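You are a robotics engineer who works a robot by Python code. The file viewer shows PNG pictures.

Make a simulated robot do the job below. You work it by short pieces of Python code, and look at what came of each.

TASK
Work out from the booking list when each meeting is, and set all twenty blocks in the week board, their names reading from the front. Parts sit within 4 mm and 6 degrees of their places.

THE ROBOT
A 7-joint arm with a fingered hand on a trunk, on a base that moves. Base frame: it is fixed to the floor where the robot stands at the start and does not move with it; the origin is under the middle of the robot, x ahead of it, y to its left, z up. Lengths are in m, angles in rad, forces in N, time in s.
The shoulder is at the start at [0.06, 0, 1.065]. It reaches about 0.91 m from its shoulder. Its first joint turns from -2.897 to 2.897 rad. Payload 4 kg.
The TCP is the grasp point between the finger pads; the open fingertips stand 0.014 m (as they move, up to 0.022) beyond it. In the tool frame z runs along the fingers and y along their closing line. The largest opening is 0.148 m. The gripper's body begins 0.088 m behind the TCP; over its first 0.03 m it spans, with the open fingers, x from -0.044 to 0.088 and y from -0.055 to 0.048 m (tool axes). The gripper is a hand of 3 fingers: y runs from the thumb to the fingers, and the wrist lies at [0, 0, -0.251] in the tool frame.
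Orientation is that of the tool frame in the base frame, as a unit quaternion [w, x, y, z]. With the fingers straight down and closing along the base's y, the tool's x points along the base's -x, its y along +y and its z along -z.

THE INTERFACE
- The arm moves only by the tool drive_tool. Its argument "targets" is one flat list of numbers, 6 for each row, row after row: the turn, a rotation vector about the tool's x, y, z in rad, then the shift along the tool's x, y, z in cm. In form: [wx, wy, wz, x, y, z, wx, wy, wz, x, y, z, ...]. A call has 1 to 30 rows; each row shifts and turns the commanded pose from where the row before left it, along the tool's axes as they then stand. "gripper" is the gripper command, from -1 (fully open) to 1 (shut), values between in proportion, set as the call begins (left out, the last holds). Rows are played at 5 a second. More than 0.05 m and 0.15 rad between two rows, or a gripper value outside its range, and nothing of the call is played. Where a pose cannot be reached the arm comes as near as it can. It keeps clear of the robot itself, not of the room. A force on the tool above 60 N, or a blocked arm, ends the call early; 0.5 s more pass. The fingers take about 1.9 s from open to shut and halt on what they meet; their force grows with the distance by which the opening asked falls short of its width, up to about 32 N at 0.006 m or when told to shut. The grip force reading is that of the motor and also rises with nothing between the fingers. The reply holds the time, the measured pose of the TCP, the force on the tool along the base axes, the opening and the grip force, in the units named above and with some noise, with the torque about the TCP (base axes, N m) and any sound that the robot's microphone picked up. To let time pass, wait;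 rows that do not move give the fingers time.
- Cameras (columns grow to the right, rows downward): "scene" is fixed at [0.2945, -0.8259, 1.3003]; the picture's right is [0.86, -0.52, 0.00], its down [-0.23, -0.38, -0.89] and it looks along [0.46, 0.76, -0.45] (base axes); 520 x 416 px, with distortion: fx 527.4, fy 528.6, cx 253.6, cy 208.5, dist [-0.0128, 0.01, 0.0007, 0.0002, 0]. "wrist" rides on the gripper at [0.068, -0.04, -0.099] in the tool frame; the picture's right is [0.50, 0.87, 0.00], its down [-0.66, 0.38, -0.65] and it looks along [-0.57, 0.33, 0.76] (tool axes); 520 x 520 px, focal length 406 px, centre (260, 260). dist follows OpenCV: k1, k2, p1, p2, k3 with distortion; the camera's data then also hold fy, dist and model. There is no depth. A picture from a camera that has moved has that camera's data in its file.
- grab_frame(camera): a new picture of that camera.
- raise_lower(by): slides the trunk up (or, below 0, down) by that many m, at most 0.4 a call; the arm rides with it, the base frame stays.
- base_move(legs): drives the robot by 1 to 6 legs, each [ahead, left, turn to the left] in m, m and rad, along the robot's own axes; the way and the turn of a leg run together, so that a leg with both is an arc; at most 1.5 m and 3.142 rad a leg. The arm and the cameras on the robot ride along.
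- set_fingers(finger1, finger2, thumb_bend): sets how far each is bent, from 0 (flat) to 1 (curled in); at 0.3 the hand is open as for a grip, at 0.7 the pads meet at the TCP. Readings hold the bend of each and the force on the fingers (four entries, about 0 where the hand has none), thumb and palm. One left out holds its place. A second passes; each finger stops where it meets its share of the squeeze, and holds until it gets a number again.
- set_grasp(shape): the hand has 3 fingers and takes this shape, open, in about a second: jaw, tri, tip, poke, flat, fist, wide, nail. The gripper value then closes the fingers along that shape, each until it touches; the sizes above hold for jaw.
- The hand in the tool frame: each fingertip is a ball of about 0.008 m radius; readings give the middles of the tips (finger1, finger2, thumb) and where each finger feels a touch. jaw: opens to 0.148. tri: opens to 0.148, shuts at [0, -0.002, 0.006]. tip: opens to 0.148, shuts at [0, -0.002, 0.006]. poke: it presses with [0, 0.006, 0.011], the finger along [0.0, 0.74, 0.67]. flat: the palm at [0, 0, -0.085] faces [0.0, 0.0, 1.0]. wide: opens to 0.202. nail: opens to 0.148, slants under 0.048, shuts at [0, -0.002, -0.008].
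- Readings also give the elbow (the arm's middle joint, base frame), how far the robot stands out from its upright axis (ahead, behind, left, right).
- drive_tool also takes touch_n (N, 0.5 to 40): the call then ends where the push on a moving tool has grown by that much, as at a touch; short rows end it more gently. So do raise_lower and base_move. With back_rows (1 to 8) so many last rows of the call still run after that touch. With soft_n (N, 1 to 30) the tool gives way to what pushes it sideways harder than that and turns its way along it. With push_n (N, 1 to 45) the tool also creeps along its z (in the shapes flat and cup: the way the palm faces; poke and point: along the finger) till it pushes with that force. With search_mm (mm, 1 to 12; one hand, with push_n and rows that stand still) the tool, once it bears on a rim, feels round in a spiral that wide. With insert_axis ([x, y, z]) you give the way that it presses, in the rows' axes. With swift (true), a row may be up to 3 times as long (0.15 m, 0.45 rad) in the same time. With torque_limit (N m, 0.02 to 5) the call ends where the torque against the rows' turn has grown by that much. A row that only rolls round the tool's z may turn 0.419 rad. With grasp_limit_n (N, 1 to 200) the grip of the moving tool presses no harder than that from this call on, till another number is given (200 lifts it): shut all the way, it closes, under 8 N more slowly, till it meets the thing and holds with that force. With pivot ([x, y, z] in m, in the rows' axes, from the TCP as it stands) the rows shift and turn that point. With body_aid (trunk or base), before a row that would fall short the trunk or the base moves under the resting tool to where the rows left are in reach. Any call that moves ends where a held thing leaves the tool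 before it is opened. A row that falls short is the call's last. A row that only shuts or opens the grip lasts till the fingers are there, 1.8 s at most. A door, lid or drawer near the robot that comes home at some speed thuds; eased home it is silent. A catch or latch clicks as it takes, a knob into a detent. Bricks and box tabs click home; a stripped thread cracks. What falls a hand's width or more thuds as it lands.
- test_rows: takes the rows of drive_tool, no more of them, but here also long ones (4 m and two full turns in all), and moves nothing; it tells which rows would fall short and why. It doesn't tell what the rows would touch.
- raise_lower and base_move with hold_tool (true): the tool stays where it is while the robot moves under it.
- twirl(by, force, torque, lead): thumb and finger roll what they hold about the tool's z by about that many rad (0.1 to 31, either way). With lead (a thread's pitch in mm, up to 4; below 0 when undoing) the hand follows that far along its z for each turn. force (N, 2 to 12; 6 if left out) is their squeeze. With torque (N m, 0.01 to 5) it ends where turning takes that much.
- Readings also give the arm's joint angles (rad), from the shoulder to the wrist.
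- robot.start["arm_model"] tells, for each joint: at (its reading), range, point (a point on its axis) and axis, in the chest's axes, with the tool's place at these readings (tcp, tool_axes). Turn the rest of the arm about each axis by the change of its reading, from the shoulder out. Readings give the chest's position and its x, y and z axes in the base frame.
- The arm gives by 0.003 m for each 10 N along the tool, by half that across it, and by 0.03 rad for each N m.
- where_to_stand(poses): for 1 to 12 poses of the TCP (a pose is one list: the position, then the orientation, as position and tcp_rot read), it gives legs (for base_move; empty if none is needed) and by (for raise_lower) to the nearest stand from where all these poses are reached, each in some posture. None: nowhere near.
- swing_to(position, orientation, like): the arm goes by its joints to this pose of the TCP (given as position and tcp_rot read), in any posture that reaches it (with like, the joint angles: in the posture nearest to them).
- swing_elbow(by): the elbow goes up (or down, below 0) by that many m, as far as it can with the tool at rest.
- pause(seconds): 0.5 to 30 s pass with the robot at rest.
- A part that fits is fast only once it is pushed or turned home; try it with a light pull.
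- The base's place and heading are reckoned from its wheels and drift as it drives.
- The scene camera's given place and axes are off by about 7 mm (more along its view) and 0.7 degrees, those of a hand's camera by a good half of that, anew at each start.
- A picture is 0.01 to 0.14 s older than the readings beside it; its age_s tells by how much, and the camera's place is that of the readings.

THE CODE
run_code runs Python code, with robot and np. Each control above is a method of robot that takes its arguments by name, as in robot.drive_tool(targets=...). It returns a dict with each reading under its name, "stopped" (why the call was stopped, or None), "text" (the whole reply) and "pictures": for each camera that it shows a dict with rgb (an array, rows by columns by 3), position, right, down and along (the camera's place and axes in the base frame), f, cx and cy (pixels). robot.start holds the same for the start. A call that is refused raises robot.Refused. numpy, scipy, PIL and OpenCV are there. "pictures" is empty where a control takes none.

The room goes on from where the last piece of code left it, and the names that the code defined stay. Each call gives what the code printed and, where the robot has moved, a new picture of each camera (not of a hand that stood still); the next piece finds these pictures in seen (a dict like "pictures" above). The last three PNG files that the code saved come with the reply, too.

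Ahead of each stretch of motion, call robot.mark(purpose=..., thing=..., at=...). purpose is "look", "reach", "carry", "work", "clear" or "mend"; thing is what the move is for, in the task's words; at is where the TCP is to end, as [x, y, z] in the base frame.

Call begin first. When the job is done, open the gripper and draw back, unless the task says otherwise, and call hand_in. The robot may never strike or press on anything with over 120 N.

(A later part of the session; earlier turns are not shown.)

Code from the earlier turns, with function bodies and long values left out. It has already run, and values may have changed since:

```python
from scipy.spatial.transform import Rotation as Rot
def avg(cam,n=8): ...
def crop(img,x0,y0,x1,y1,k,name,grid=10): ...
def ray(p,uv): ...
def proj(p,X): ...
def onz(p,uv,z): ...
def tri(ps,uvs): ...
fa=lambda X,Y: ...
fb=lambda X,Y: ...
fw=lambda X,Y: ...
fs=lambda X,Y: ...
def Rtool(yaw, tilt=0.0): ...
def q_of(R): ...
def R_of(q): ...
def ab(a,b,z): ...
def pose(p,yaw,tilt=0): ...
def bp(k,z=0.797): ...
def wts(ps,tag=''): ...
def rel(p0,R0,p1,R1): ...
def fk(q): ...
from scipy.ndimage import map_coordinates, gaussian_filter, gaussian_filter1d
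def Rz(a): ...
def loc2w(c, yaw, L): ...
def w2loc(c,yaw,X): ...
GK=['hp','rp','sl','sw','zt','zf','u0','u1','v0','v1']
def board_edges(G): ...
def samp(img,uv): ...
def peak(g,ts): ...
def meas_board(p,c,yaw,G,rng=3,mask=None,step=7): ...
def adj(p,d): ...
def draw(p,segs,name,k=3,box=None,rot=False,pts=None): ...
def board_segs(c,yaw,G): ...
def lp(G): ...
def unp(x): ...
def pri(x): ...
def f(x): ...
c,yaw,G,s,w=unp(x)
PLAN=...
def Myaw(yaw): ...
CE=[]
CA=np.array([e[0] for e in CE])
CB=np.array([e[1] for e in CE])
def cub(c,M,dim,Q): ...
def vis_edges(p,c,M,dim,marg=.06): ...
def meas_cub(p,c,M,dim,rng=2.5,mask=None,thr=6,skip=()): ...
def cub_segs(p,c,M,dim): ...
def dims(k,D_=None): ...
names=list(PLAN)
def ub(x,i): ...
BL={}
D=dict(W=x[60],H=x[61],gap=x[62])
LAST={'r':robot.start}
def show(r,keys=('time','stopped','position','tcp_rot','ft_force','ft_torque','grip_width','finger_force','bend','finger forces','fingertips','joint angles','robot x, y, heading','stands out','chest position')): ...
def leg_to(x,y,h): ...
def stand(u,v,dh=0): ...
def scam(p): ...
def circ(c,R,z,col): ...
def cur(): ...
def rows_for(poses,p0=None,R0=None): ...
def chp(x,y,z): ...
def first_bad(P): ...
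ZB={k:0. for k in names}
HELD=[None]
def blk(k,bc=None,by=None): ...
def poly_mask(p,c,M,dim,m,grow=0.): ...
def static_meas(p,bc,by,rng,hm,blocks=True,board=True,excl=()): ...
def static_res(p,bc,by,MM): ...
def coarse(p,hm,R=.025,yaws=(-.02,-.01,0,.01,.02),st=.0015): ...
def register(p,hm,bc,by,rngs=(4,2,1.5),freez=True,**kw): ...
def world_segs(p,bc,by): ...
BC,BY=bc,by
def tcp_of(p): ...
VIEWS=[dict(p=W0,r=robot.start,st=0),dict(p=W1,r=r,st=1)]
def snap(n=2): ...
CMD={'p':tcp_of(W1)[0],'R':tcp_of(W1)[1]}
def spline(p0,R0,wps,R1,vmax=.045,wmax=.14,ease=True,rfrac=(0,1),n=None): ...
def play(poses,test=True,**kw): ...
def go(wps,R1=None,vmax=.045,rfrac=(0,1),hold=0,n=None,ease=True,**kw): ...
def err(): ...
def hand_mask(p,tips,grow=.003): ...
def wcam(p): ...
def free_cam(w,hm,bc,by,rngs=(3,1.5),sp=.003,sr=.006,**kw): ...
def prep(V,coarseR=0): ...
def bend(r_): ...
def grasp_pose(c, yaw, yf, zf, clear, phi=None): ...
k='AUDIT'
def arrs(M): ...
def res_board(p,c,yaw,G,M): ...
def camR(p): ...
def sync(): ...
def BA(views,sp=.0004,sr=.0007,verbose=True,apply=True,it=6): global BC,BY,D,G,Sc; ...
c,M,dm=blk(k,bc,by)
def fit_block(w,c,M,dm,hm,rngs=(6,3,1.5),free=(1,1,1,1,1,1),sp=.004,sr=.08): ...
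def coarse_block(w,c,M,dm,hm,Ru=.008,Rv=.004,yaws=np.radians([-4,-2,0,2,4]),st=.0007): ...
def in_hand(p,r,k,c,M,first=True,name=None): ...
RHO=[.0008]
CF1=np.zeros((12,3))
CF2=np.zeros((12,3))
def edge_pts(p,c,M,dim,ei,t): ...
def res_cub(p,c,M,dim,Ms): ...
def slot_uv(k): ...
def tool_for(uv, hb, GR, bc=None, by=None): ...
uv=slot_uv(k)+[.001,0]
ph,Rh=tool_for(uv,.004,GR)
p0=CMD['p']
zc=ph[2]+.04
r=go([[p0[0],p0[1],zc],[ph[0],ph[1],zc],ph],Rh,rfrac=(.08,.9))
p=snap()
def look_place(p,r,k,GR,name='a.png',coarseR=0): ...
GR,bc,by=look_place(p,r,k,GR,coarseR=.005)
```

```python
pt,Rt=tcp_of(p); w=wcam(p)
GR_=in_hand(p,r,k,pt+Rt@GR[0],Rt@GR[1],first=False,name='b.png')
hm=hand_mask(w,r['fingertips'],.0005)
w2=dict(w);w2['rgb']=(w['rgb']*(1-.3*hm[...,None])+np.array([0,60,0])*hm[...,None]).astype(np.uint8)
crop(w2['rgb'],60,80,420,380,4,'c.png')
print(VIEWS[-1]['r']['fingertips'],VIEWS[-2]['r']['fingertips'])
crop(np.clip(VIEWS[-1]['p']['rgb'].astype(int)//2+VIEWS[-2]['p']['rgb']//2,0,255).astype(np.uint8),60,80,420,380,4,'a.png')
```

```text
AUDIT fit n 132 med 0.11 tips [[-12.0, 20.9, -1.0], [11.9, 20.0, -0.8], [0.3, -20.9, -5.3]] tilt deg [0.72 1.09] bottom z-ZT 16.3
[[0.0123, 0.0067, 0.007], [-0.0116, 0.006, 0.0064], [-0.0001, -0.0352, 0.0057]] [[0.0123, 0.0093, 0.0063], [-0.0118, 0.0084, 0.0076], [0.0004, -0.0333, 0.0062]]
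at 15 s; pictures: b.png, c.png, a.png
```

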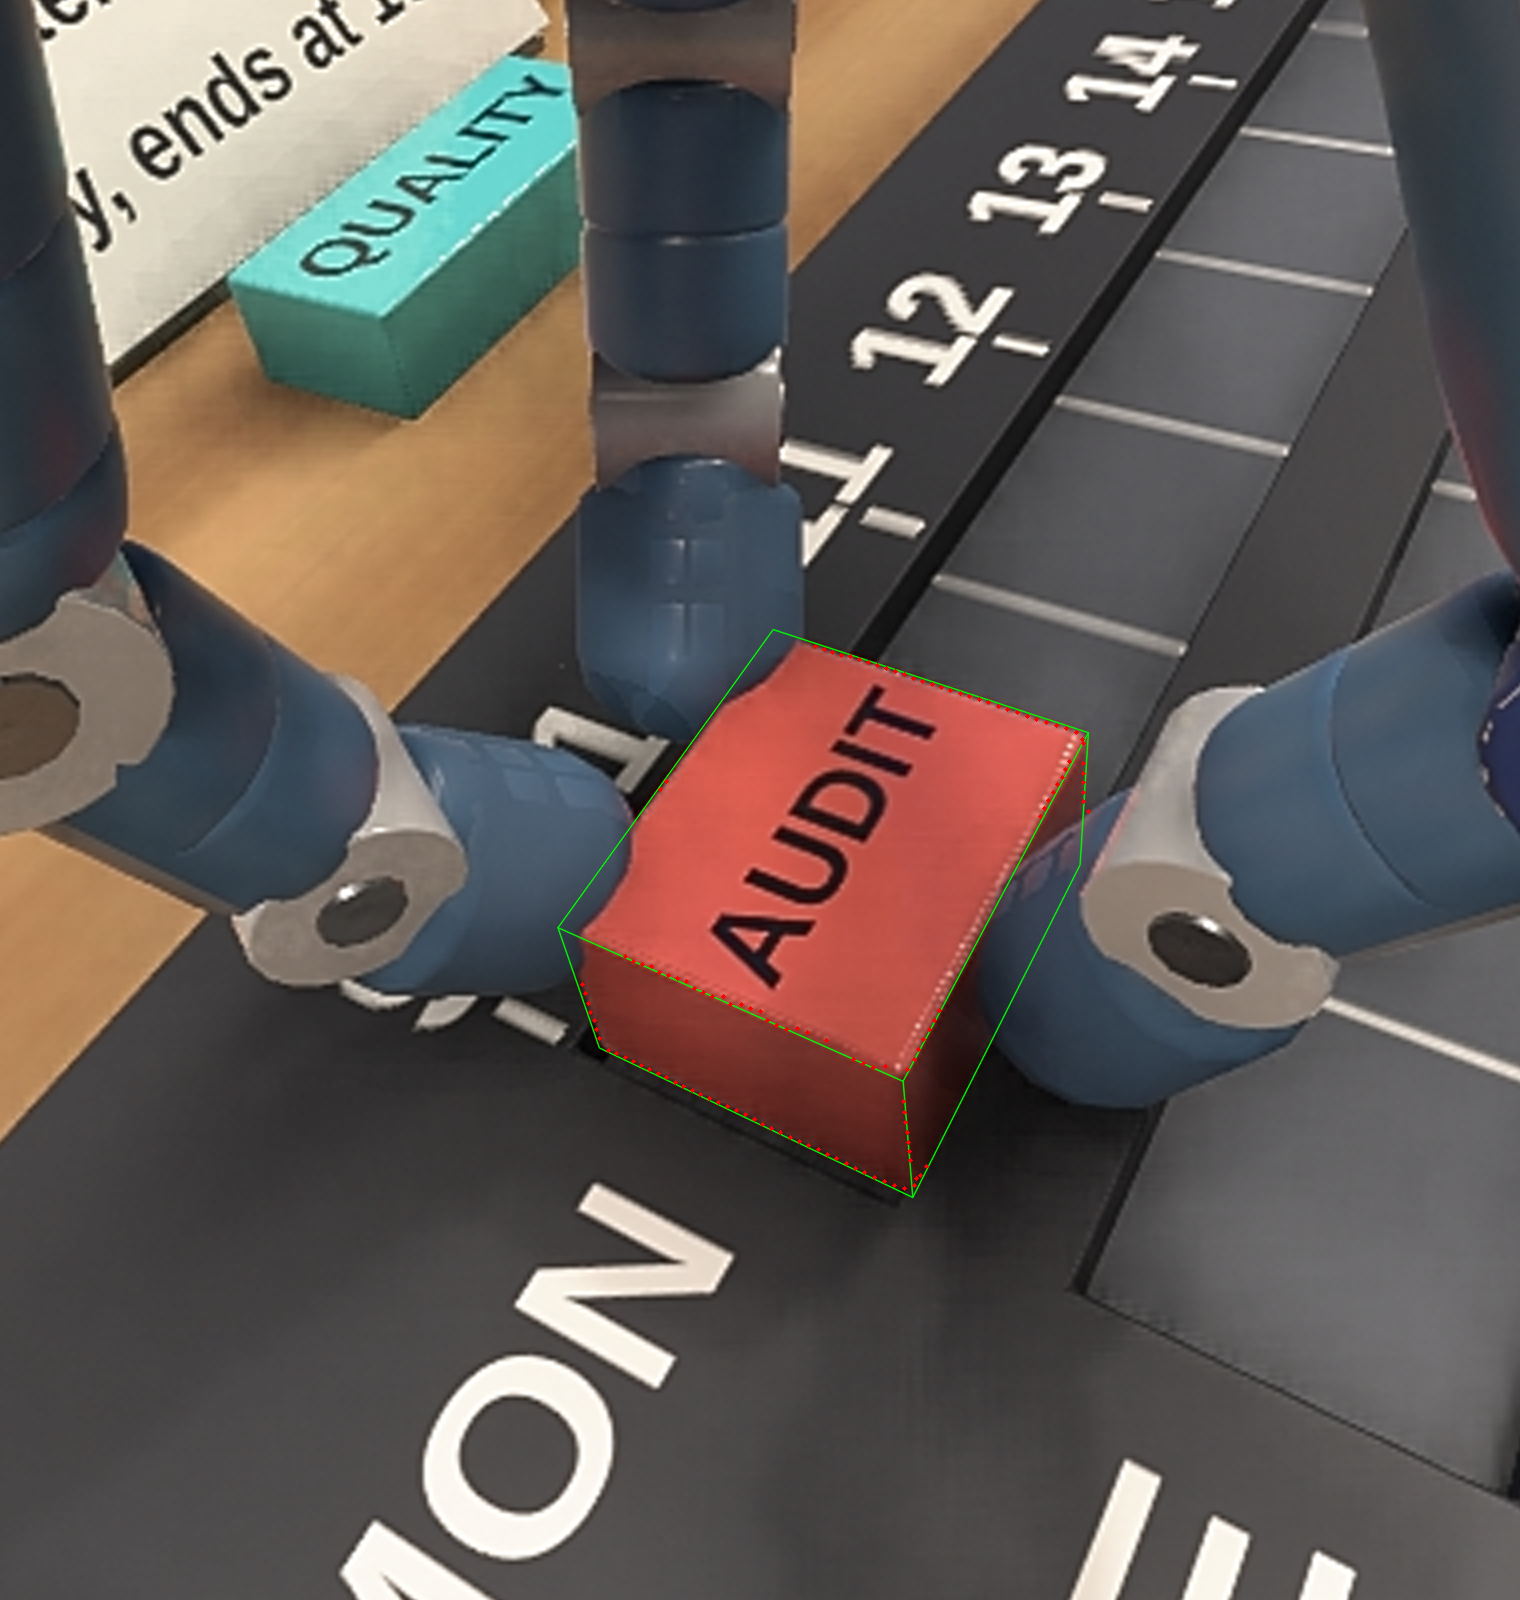

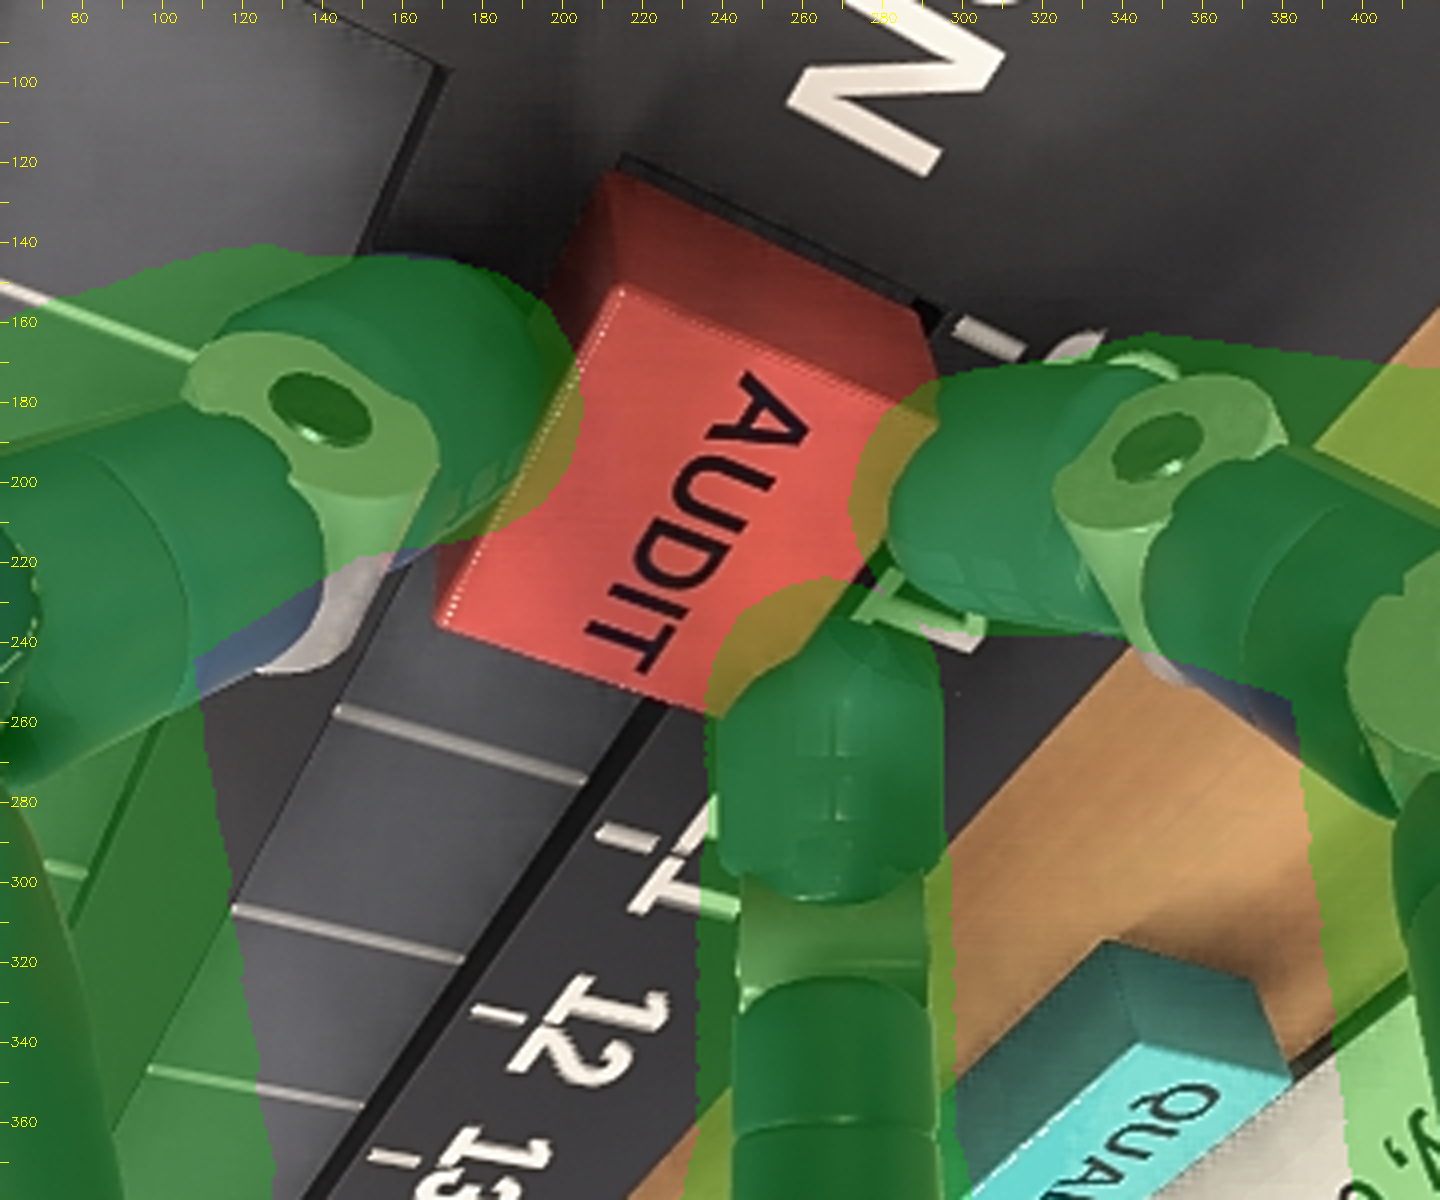

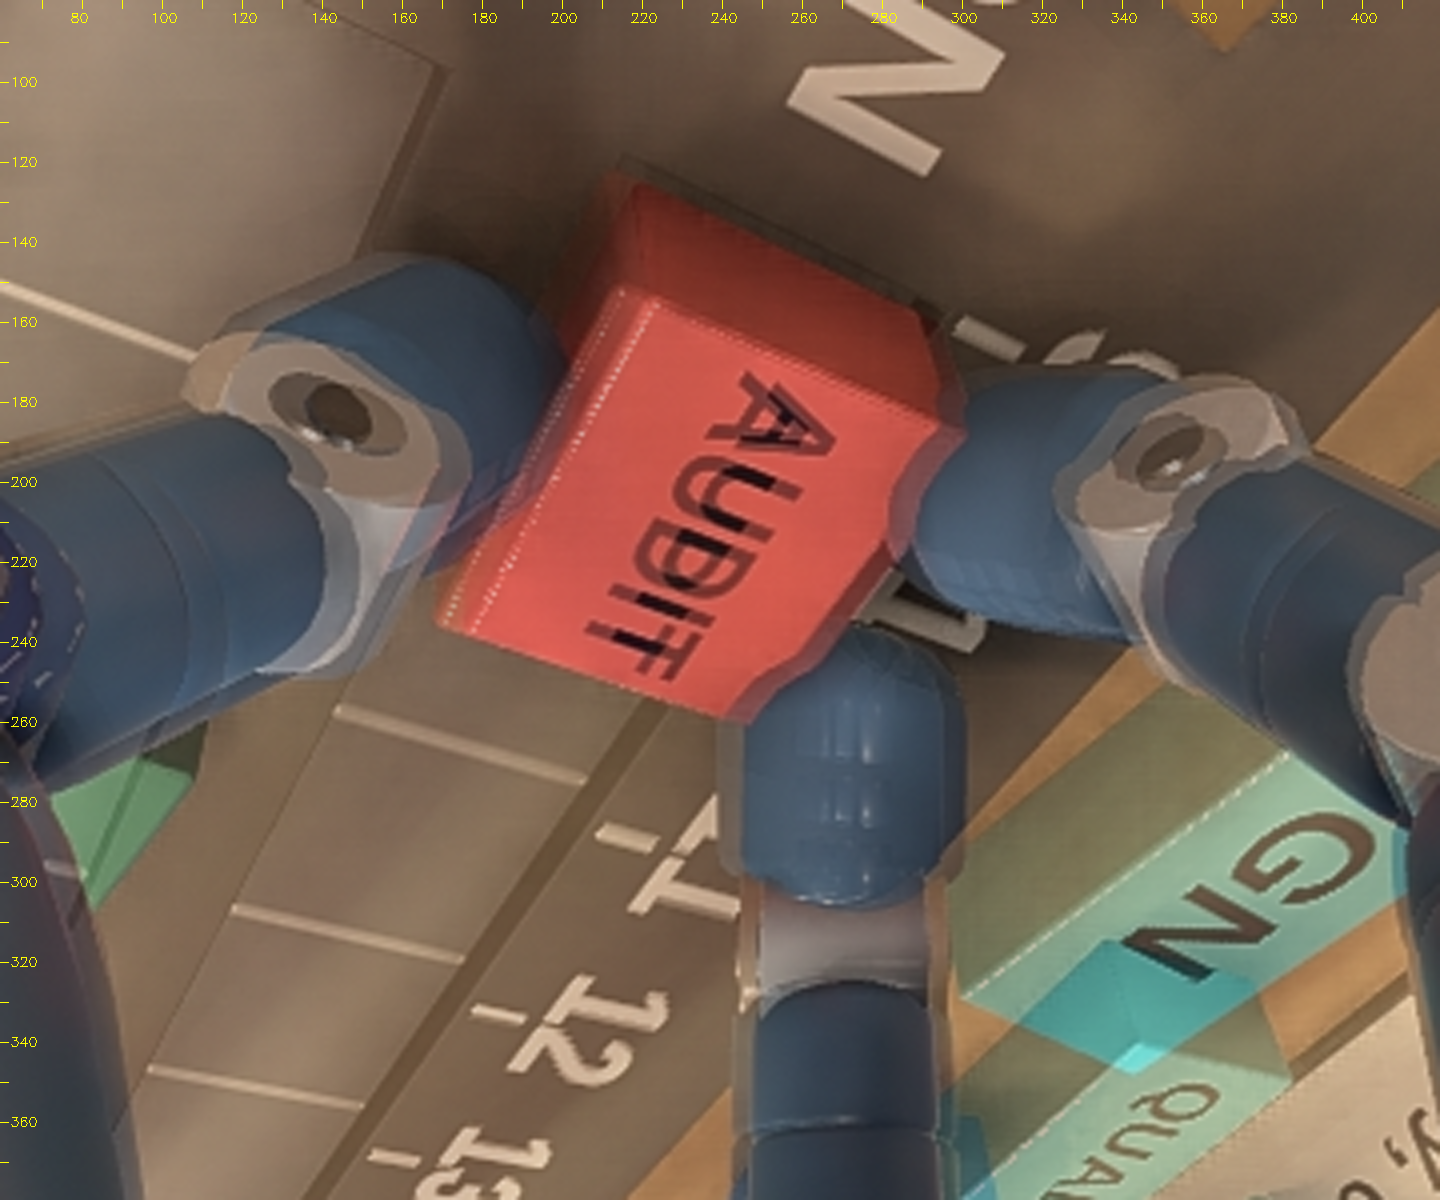

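```python
def look_place(p,r,k,GR,name='a.png',coarseR=0,zoom=None):
    pt,Rt=tcp_of(p); w=wcam(p)
    GR2=in_hand(p,r,k,pt+Rt@GR[0],Rt@GR[1],first=True,name=zoom); c,M=pt+Rt@GR2[0],Rt@GR2[1]
    hm=hand_mask(w,r['fingertips'],.001); poly_mask(w,c,M,dims(k),hm,grow=5)
    bc,by=BC,BY
    if coarseR: bc,by=coarse(w,hm,R=coarseR,yaws=(-.015,0,.015) if coarseR>.008 else (0,),st=.001 if coarseR<.008 else .0015)
    bc,by,MM,e=register(w,hm,bc,by,rngs=(5,2.5,1.5),blocks=False)
    l=w2loc(bc,by,c-M[:,2]*D['H'])[0]; Ml=Myaw(by).T@M
    print('board shift mm',(1e3*(bc-BC)).round(2),'mrad %.1f'%(1e3*(by-BY)),'n',len(e),'med %.2f'%np.median(abs(e)))
    print('block bottom vs slot mm du,dv,h',(1e3*(l-[*slot_uv(k),G['zt']])).round(2),'yaw deg %.2f'%np.degrees(np.arctan2(Ml[1,0],Ml[0,0])))
    if name: draw(w,world_segs(w,bc,by)+cub_segs(w,c,M,dims(k)),name,3,rot=True,pts=[m[2] for m in MM['board']])
    return GR2,bc,by
GR,bc,by=look_place(p,r,k,GR_,name=None,coarseR=.005)
GR,bc,by=look_place(p,r,k,GR,name=None,coarseR=.005)
p1,R1=tool_for(slot_uv(k)+[.0005,0],.001,GR,bc,by); pt,Rt=tcp_of(p); print(1e3*(p1-pt),np.degrees(Rot.from_matrix(R1@Rt.T).as_rotvec()))
```

```text
AUDIT fit n 133 med 0.13 tips [[-12.0, 20.9, -1.0], [11.9, 20.0, -0.8], [0.3, -20.9, -5.3]] tilt deg [0.64 1.06] bottom z-ZT 16.3
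board shift mm [1.18 0.32 1.2 ] mrad 0.1 n 139 med 0.08
block bottom vs slot mm du,dv,h [-0.01 -1.93  1.23] yaw deg 0.54
AUDIT fit n 133 med 0.13 tips [[-12.0, 20.9, -1.0], [11.9, 20.0, -0.8], [0.3, -20.9, -5.3]] tilt deg [0.64 1.06] bottom z-ZT 16.3
board shift mm [1.18 0.32 1.2 ] mrad 0.1 n 139 med 0.08
block bottom vs slot mm du,dv,h [-0.01 -1.93  1.23] yaw deg 0.54
[ 2.5249 -0.2259 -0.4736] [ 0.3234  1.1966 -0.5452]
at 15 s; pictures: none, as the robot has not moved
```

```python
sync(); r=go([p1],R1,hold=1); p=snap(); print(err())
GR,bc,by=look_place(p,r,k,GR,name=None,coarseR=.004)
```

```text
('meas-cmd mm', array([-0.8602, -0.3385,  1.7344]), 'mrad', array([-5.0594, -0.4543, -6.7621]), 'read-cam mm', array([-0.5794, -1.3529, -1.9992]))
AUDIT fit n 142 med 0.11 tips [[-12.0, 20.9, -1.1], [11.9, 20.0, -0.9], [0.2, -20.9, -5.3]] tilt deg [0.24 0.09] bottom z-ZT 17.9
board shift mm [ 0.65 -0.43  2.22] mrad -0.5 n 141 med 0.09
block bottom vs slot mm du,dv,h [-0.02 -0.26  1.72] yaw deg -0.26
at 16 s; pictures: scene, wrist
```

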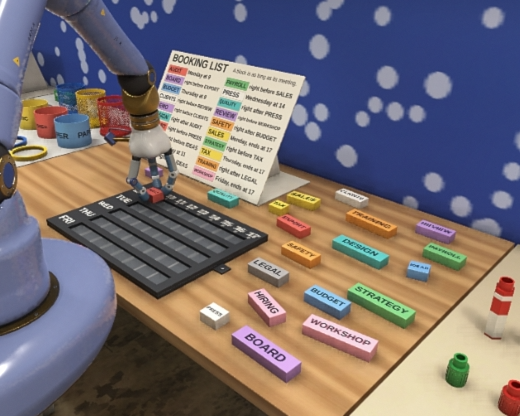

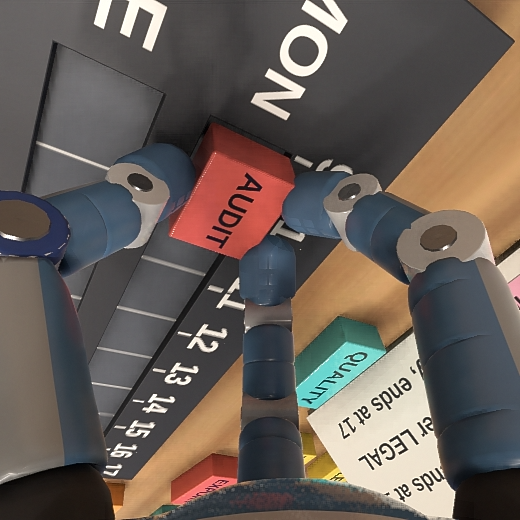

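```python
sync(); R1=CMD['R']; Mb=Myaw(by); p0=CMD['p']+Mb@[.0006,.0002,0]
P=[(p0-[0,0,z],R1) for z in (.0008,.002,.0033,.0046,.0058,.0068)]
r=play(P,touch_n=2.5); show(r,('time','ft_force','finger forces','fingertips','touch'))
p=snap(); print(err())
GR,bc,by=look_place(p,r,k,GR,name=None,coarseR=.004,zoom='b.png')
```

```text
STOPPED: stopped in row 6: the force on the tool changed by as much as was asked; the commanded pose now lies on the row's line, as far along as the tool got
  time 17.8
  ft_force [0.3, 0.4, 1.0]
  finger forces [3.5, 3.5, 0.1, 0.1, 8.1, 0.0]
  fingertips [[0.0123, 0.0067, 0.007], [-0.0116, 0.006, 0.0064], [-0.0001, -0.0352, 0.0057]]
  touch [[0.0109, 0.0009, 0.006], [-0.0117, 0.0016, 0.0061], [0.0005, -0.0301, 0.0077]]
('meas-cmd mm', array([-0.7022, -0.6203, -0.2821]), 'mrad', array([-0.9094,  1.9094,  0.6068]), 'read-cam mm', array([ 0.6691, -1.9083, -0.4171]))
AUDIT fit n 148 med 0.12 tips [[-11.9, 20.9, -1.1], [12.0, 20.0, -0.9], [0.3, -20.9, -5.5]] tilt deg [ 0.28 -0.36] bottom z-ZT 10.9
board shift mm [-0.04  0.06  0.42] mrad 0.2 n 139 med 0.10
block bottom vs slot mm du,dv,h [ 1.7  -0.41 -3.41] yaw deg -0.25
at 18 s; pictures: scene, wrist, b.png
```

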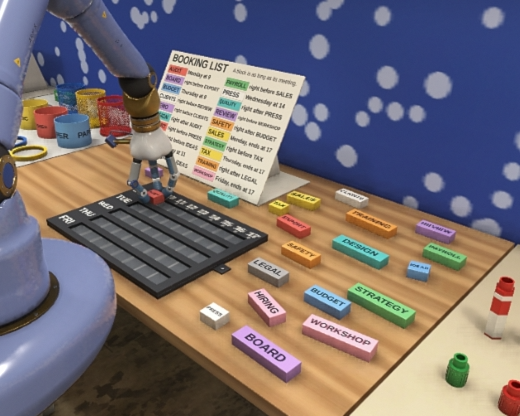

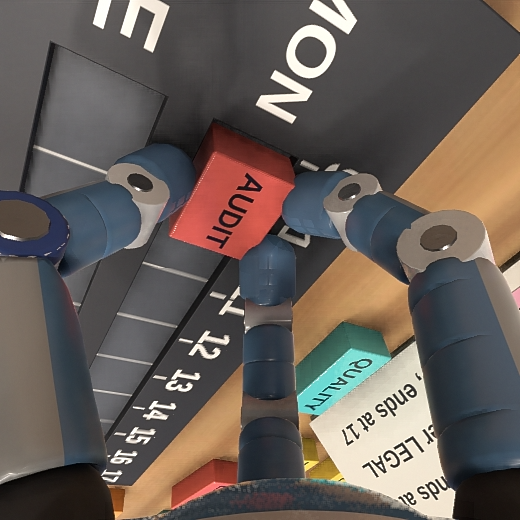

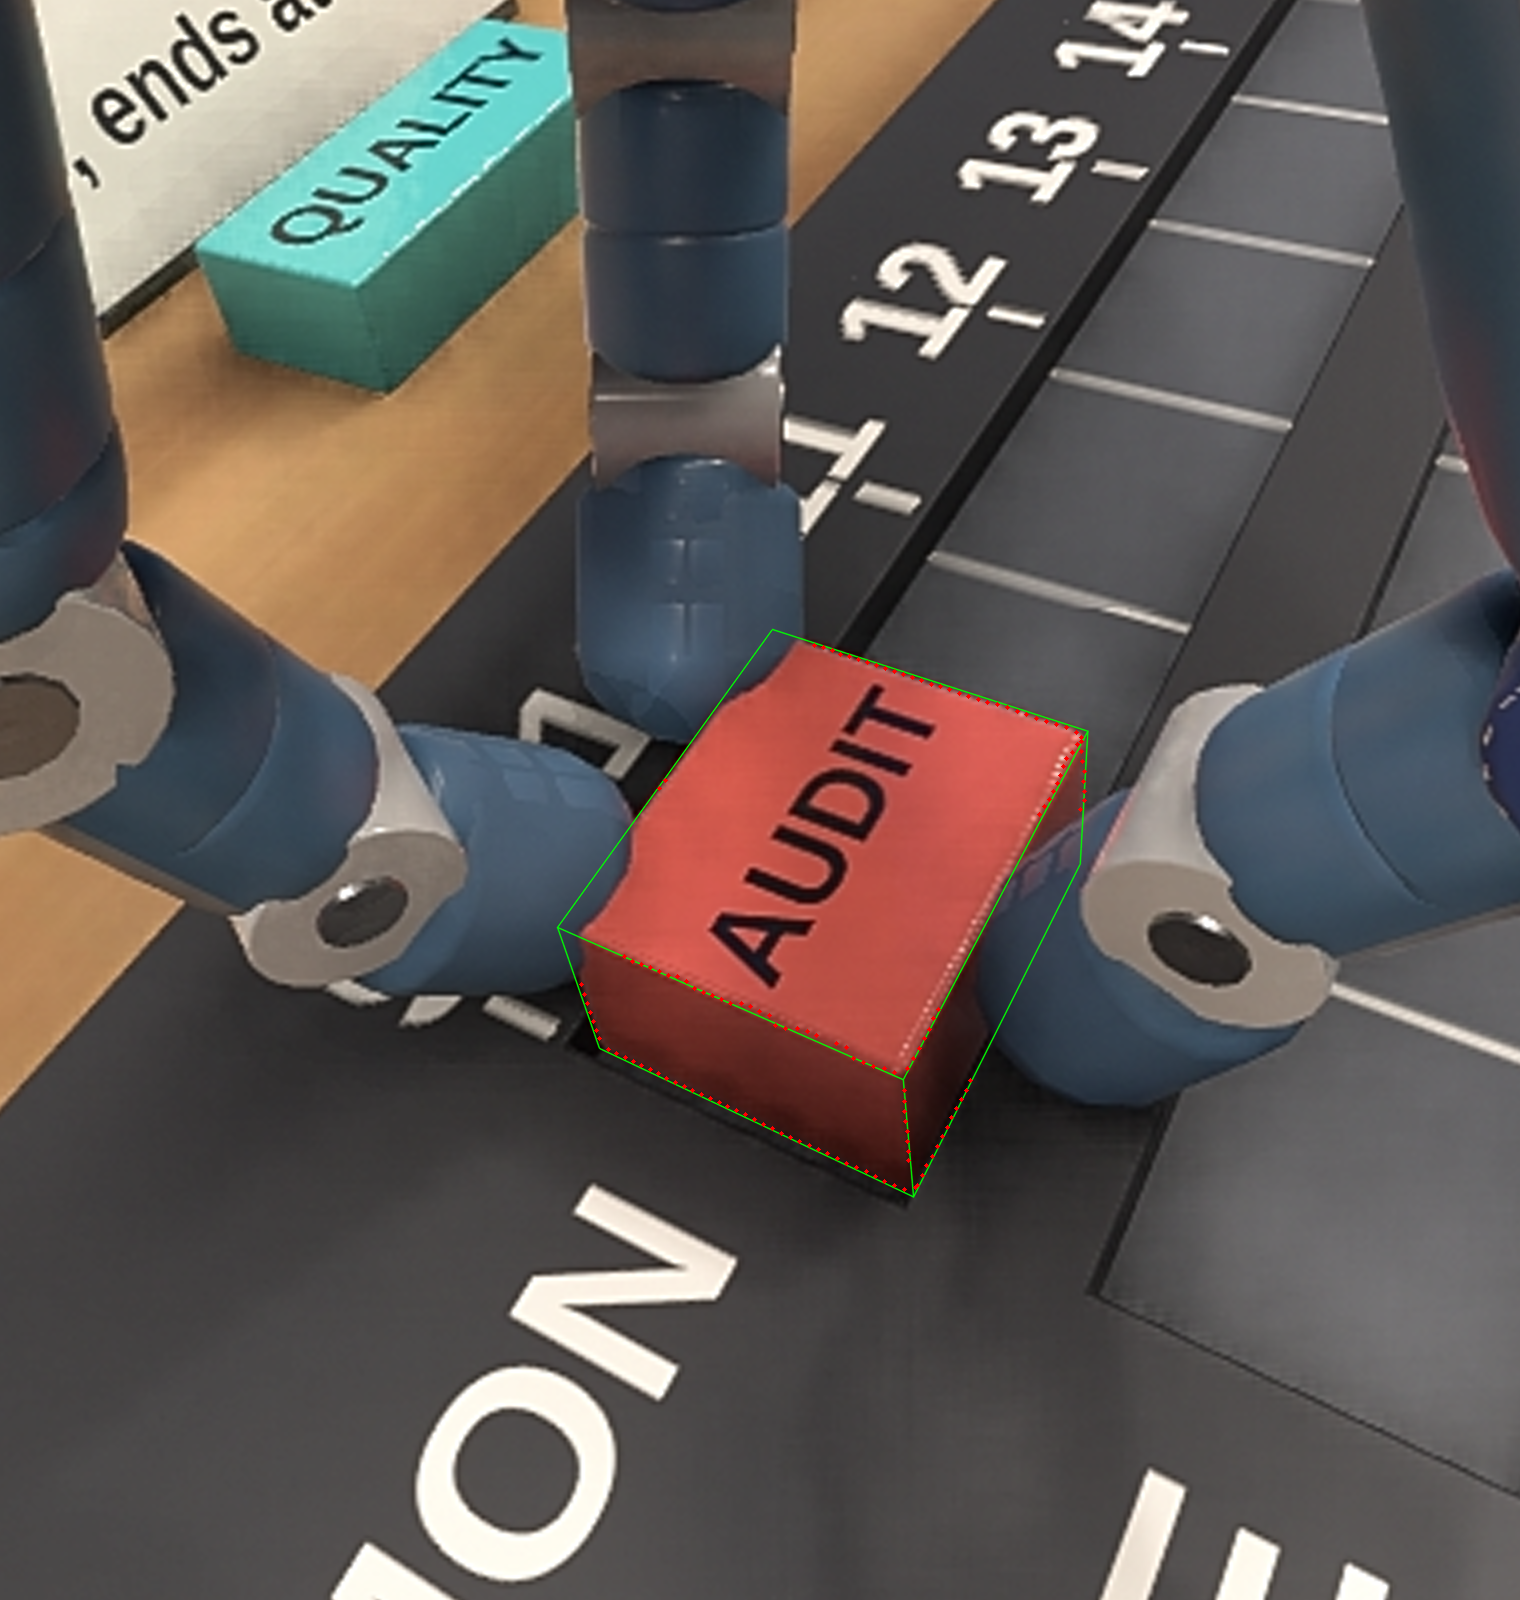

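```python
sync(); r=go([CMD['p']+Mb@[-.0018,.0002,.0001]]); show(r,('time','ft_force'))
p=snap(); GR,bc,by=look_place(p,r,k,GR,name=None,coarseR=.004)
robot.mark(purpose='clear',thing='AUDIT block',at=(CMD['p']+[0,0,.04]).tolist())
r=robot.set_fingers(finger1=bend(.0185),finger2=bend(.0185),thumb_bend=bend(.041)); LAST['r']=r; print(r['text'])
p=snap()
def check_placed(p,r,k,uv=None,name='a.png'):
    w=wcam(p); hm=hand_mask(w,r['fingertips'],.001)
    BL[k]=np.r_[slot_uv(k) if uv is None else uv,0.]; ZB[k]=G['zf']; HELD[0]=None
    bc,by=coarse(w,hm,R=.004,yaws=(0,),st=.001)
    bc,by,MM,e=register(w,hm,bc,by,rngs=(4,2.5,1.5),blocks=False)
    hm=hand_mask(w,r['fingertips'],.0005); c,M,dm=blk(k,bc,by)
    for j in names:
        if j!=k and ZB[j]>0 and np.linalg.norm(blk(j,bc,by)[0]-w['position'])<np.linalg.norm(c-w['position']): poly_mask(w,*blk(j,bc,by),hm,grow=2)
    c,M=coarse_block(w,c,M,dm,hm,Ru=.003,Rv=.0014,yaws=(0,))
    c2,M2,x,mm,e=fit_block(w,c,M,dm,hm,(4,2.5,1.5),sp=.001,sr=.01)
    l=w2loc(bc,by,c2)[0]; Ml=Myaw(by).T@M2; yw=np.arctan2(Ml[1,0],Ml[0,0])
    print(k,'placed: du,dv,dz mm',(1e3*(l-[*slot_uv(k),G['zf']+D['H']])).round(2),'yaw %.2f'%np.degrees(yw),'tilt',np.degrees(Ml[2,:2]).round(2),'n',len(e),'med %.2f'%np.median(abs(e)))
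    BL[k]=np.r_[l[:2],yw]
    if name: draw(w,board_segs(bc,by,G)+cub_segs(w,c2,M2,dm),name,3,rot=True,pts=[m[2] for m in mm])
    return bc,by
bc,by=check_placed(p,r,k)
```

```text
time 18.4
  ft_force [0.9, -0.3, -0.5]
AUDIT fit n 139 med 0.16 tips [[-13.9, 19.1, 1.4], [10.5, 19.4, 1.2], [-1.4, -21.5, -3.2]] tilt deg [ 2.78 -0.73] bottom z-ZT 9.3
board shift mm [ 0.28 -0.81  0.36] mrad 0.4 n 138 med 0.08
block bottom vs slot mm du,dv,h [ 1.53  0.   -4.97] yaw deg -0.19
time: 19.7
position: [0.664, 0.2088, 0.8136]
tcp_rot: [0.036, 0.606, 0.793, 0.054]
ft_force: [-1.6, -0.8, 0.3]
mean force: [0.04, -0.24, 0.13]
ft_torque: [0.0, 0.03, 0.0]
grip_width: 0.0388
finger_force: 0.8
shape: fingers
bend: [0.64, 0.64, 0.51]
finger forces: [0.1, 0.1, 0.0, 0.0, 1.1, 0.1]
fingertips: [[0.0162, 0.0087, 0.0064], [-0.0154, 0.009, 0.0061], [-0.0001, -0.0424, 0.0058]]
touch: [-, -, [0.0033, -0.0459, 0.0139]]
joint angles: [-0.763, 0.806, -0.284, 1.616, 0.236, 0.639, 0.401]
elbow: [0.4362, 0.0456, 1.2724]
trunk travel left (down, up): [-0.5, 0.09]
robot x, y, heading: [0.2337, -0.1965, 0.271]
stands out: [0.559, 0.338, 0.368, 0.282]
chest position: [0.2332, -0.1962, 1.0654]
chest axes: [[0.9632, 0.2688, 0.0], [-0.2688, 0.9632, -0.0002], [0.0, 0.0002, 1.0]]
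AUDIT placed: du,dv,dz mm [ 1.52 -0.05 -1.46] yaw -0.28 tilt [2.36 2.27] n 193 med 0.26
at 20 s; pictures: scene, wrist, a.png
```

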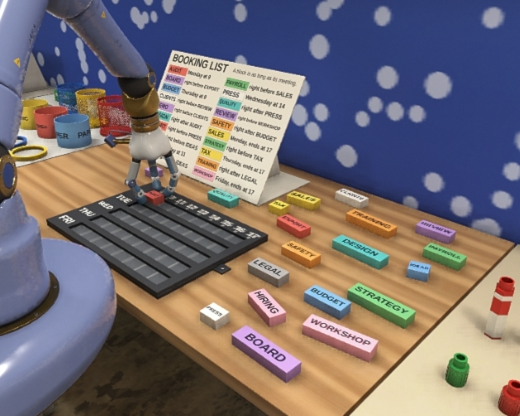

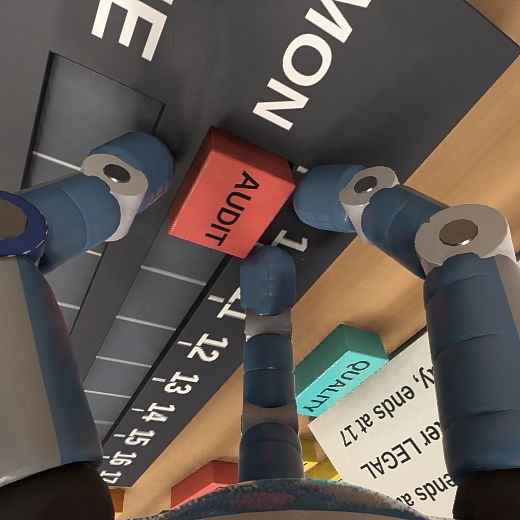

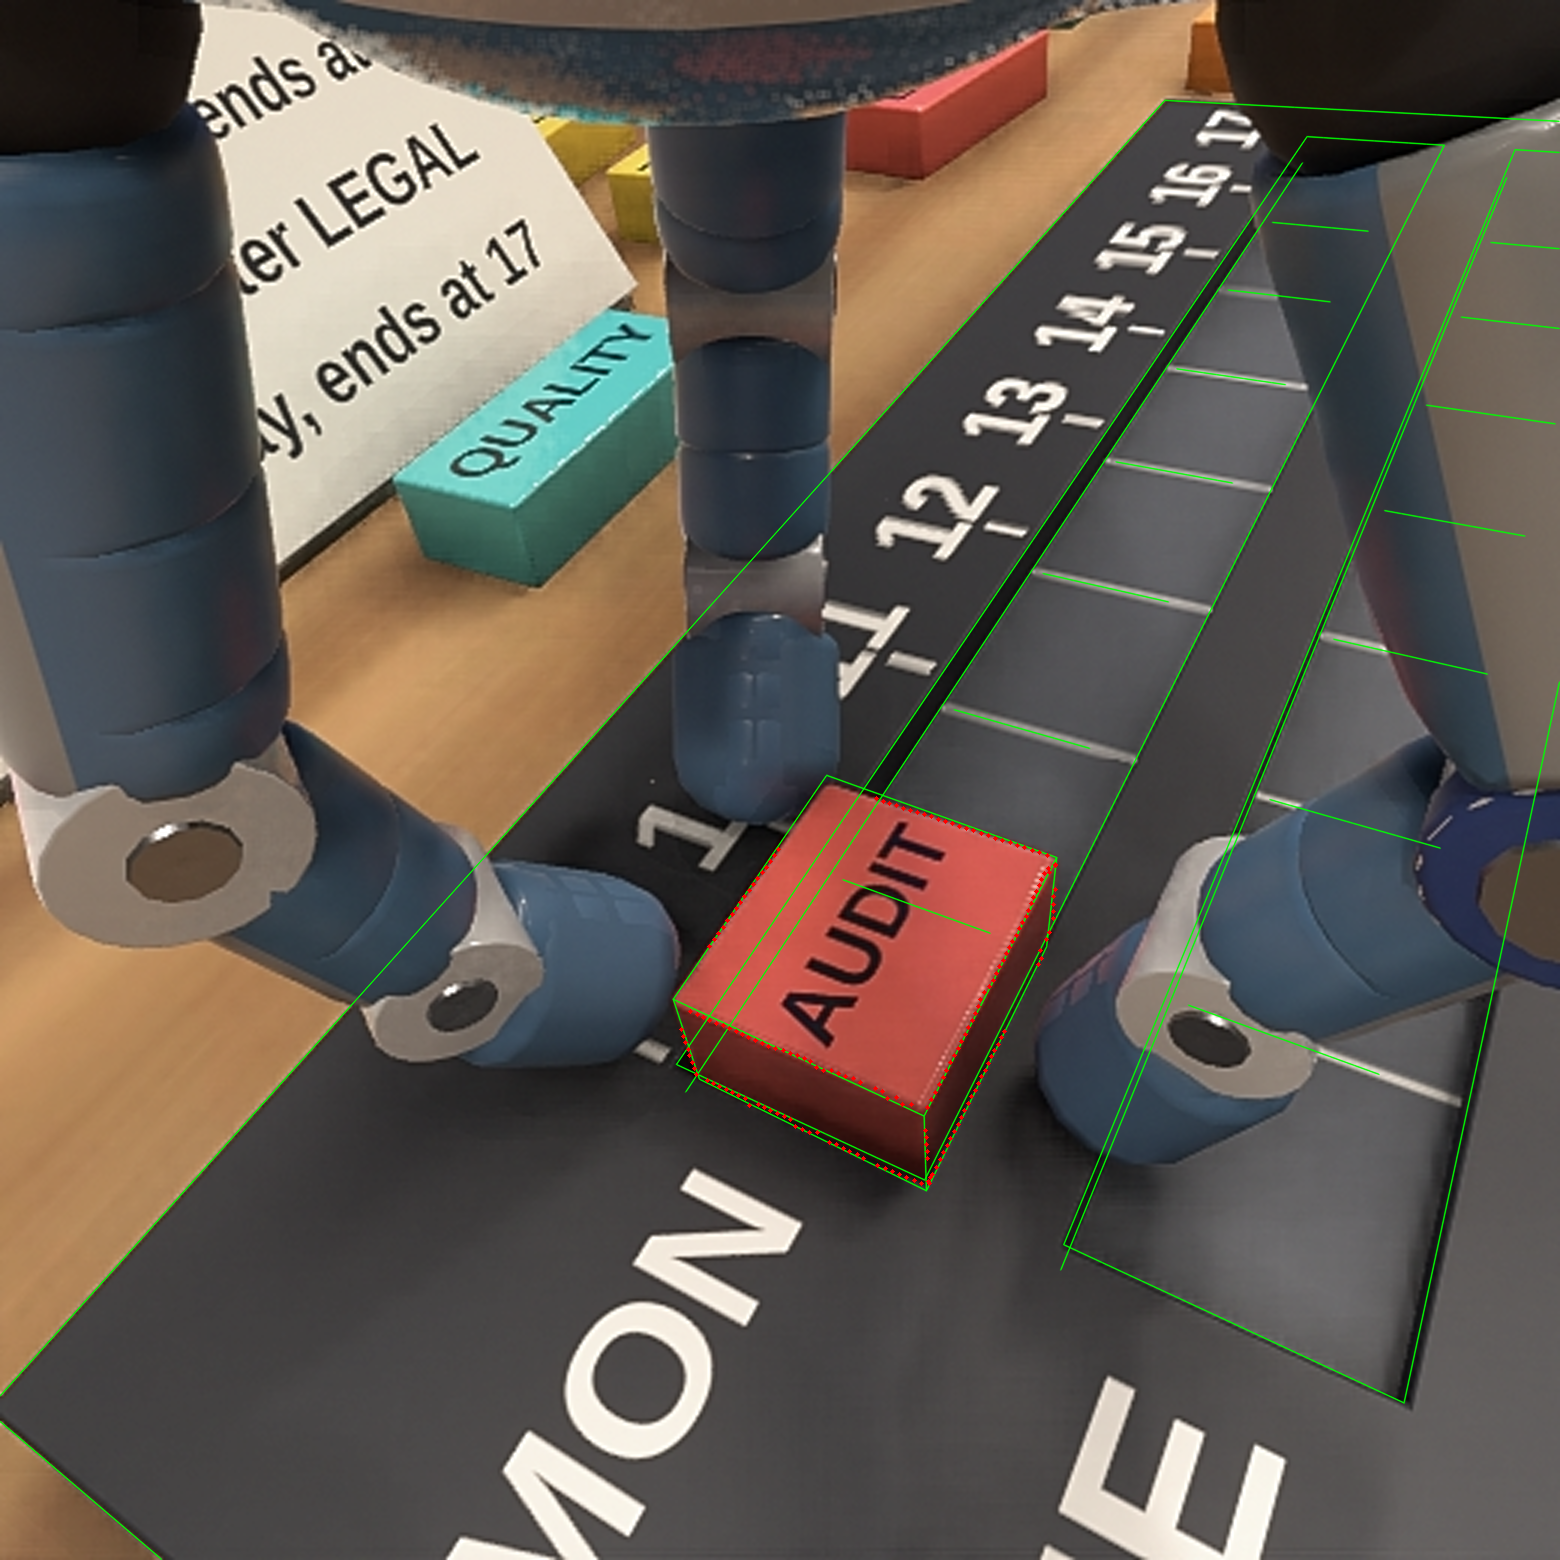

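```python
ZMIN=[None]
_mc=meas_cub
def meas_cub(p,c,M,dim,rng=2.5,mask=None,thr=6,skip=()):
    out=_mc(p,c,M,dim,rng,mask,thr,skip)
    l=w2loc(BC,BY,c)[0]
    if out and abs(l[0])<.16 and abs(l[1])<.12 and l[2]-dim[2]<G['zt']-.0012:
        ei=np.array([m[0] for m in out]);t=np.array([m[1] for m in out])[:,None]
        z=(CA[ei]*(1-t)+CB[ei]*t)[:,2]; out=[m for m,zz in zip(out,z) if zz>-.2]
    return out
def check_placed(p,r,k,uv=None,name='a.png',level=False):
    w=wcam(p); hm=hand_mask(w,r['fingertips'],.001)
    BL[k]=np.r_[slot_uv(k) if uv is None else uv,0.]; ZB[k]=G['zf']; HELD[0]=None
    bc,by=coarse(w,hm,R=.004,yaws=(0,),st=.001)
    bc,by,MM,e=register(w,hm,bc,by,rngs=(4,2.5,1.5),blocks=False)
    hm=hand_mask(w,r['fingertips'],.0005); c,M,dm=blk(k,bc,by)
    for j in names:
        if j!=k and ZB[j]>0 and np.linalg.norm(blk(j,bc,by)[0]-w['position'])<np.linalg.norm(c-w['position']): poly_mask(w,*blk(j,bc,by),hm,grow=2)
    c,M=coarse_block(w,c,M,dm,hm,Ru=.003,Rv=.0014,yaws=(0,))
    for fr in ((1,1,1,1,1,1),(1,1,0,0,0,1)):
        c2,M2,x,mm,e=fit_block(w,c,M,dm,hm,(4,2.5,1.5),free=fr,sp=.001,sr=.01)
        l=w2loc(bc,by,c2)[0]; Ml=Myaw(by).T@M2; yw=np.arctan2(Ml[1,0],Ml[0,0])
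        print(k,'placed: du,dv,dz mm',(1e3*(l-[*slot_uv(k),G['zf']+D['H']])).round(2),'yaw %.2f'%np.degrees(yw),'tilt',np.degrees(Ml[2,:2]).round(2),'n',len(e),'med %.2f'%np.median(abs(e)))
    BL[k]=np.r_[l[:2],yw]
    if name: draw(w,board_segs(bc,by,G)+cub_segs(w,c2,M2,dm),name,3,rot=True,pts=[m[2] for m in mm])
    return bc,by
bc,by=check_placed(p,r,k)
```

```text
AUDIT placed: du,dv,dz mm [ 0.3  -0.67  0.3 ] yaw 0.23 tilt [0.32 0.14] n 132 med 0.12
AUDIT placed: du,dv,dz mm [ 0.59 -0.54  0.  ] yaw 0.21 tilt [0. 0.] n 133 med 0.16
at 20 s; pictures: a.png
```

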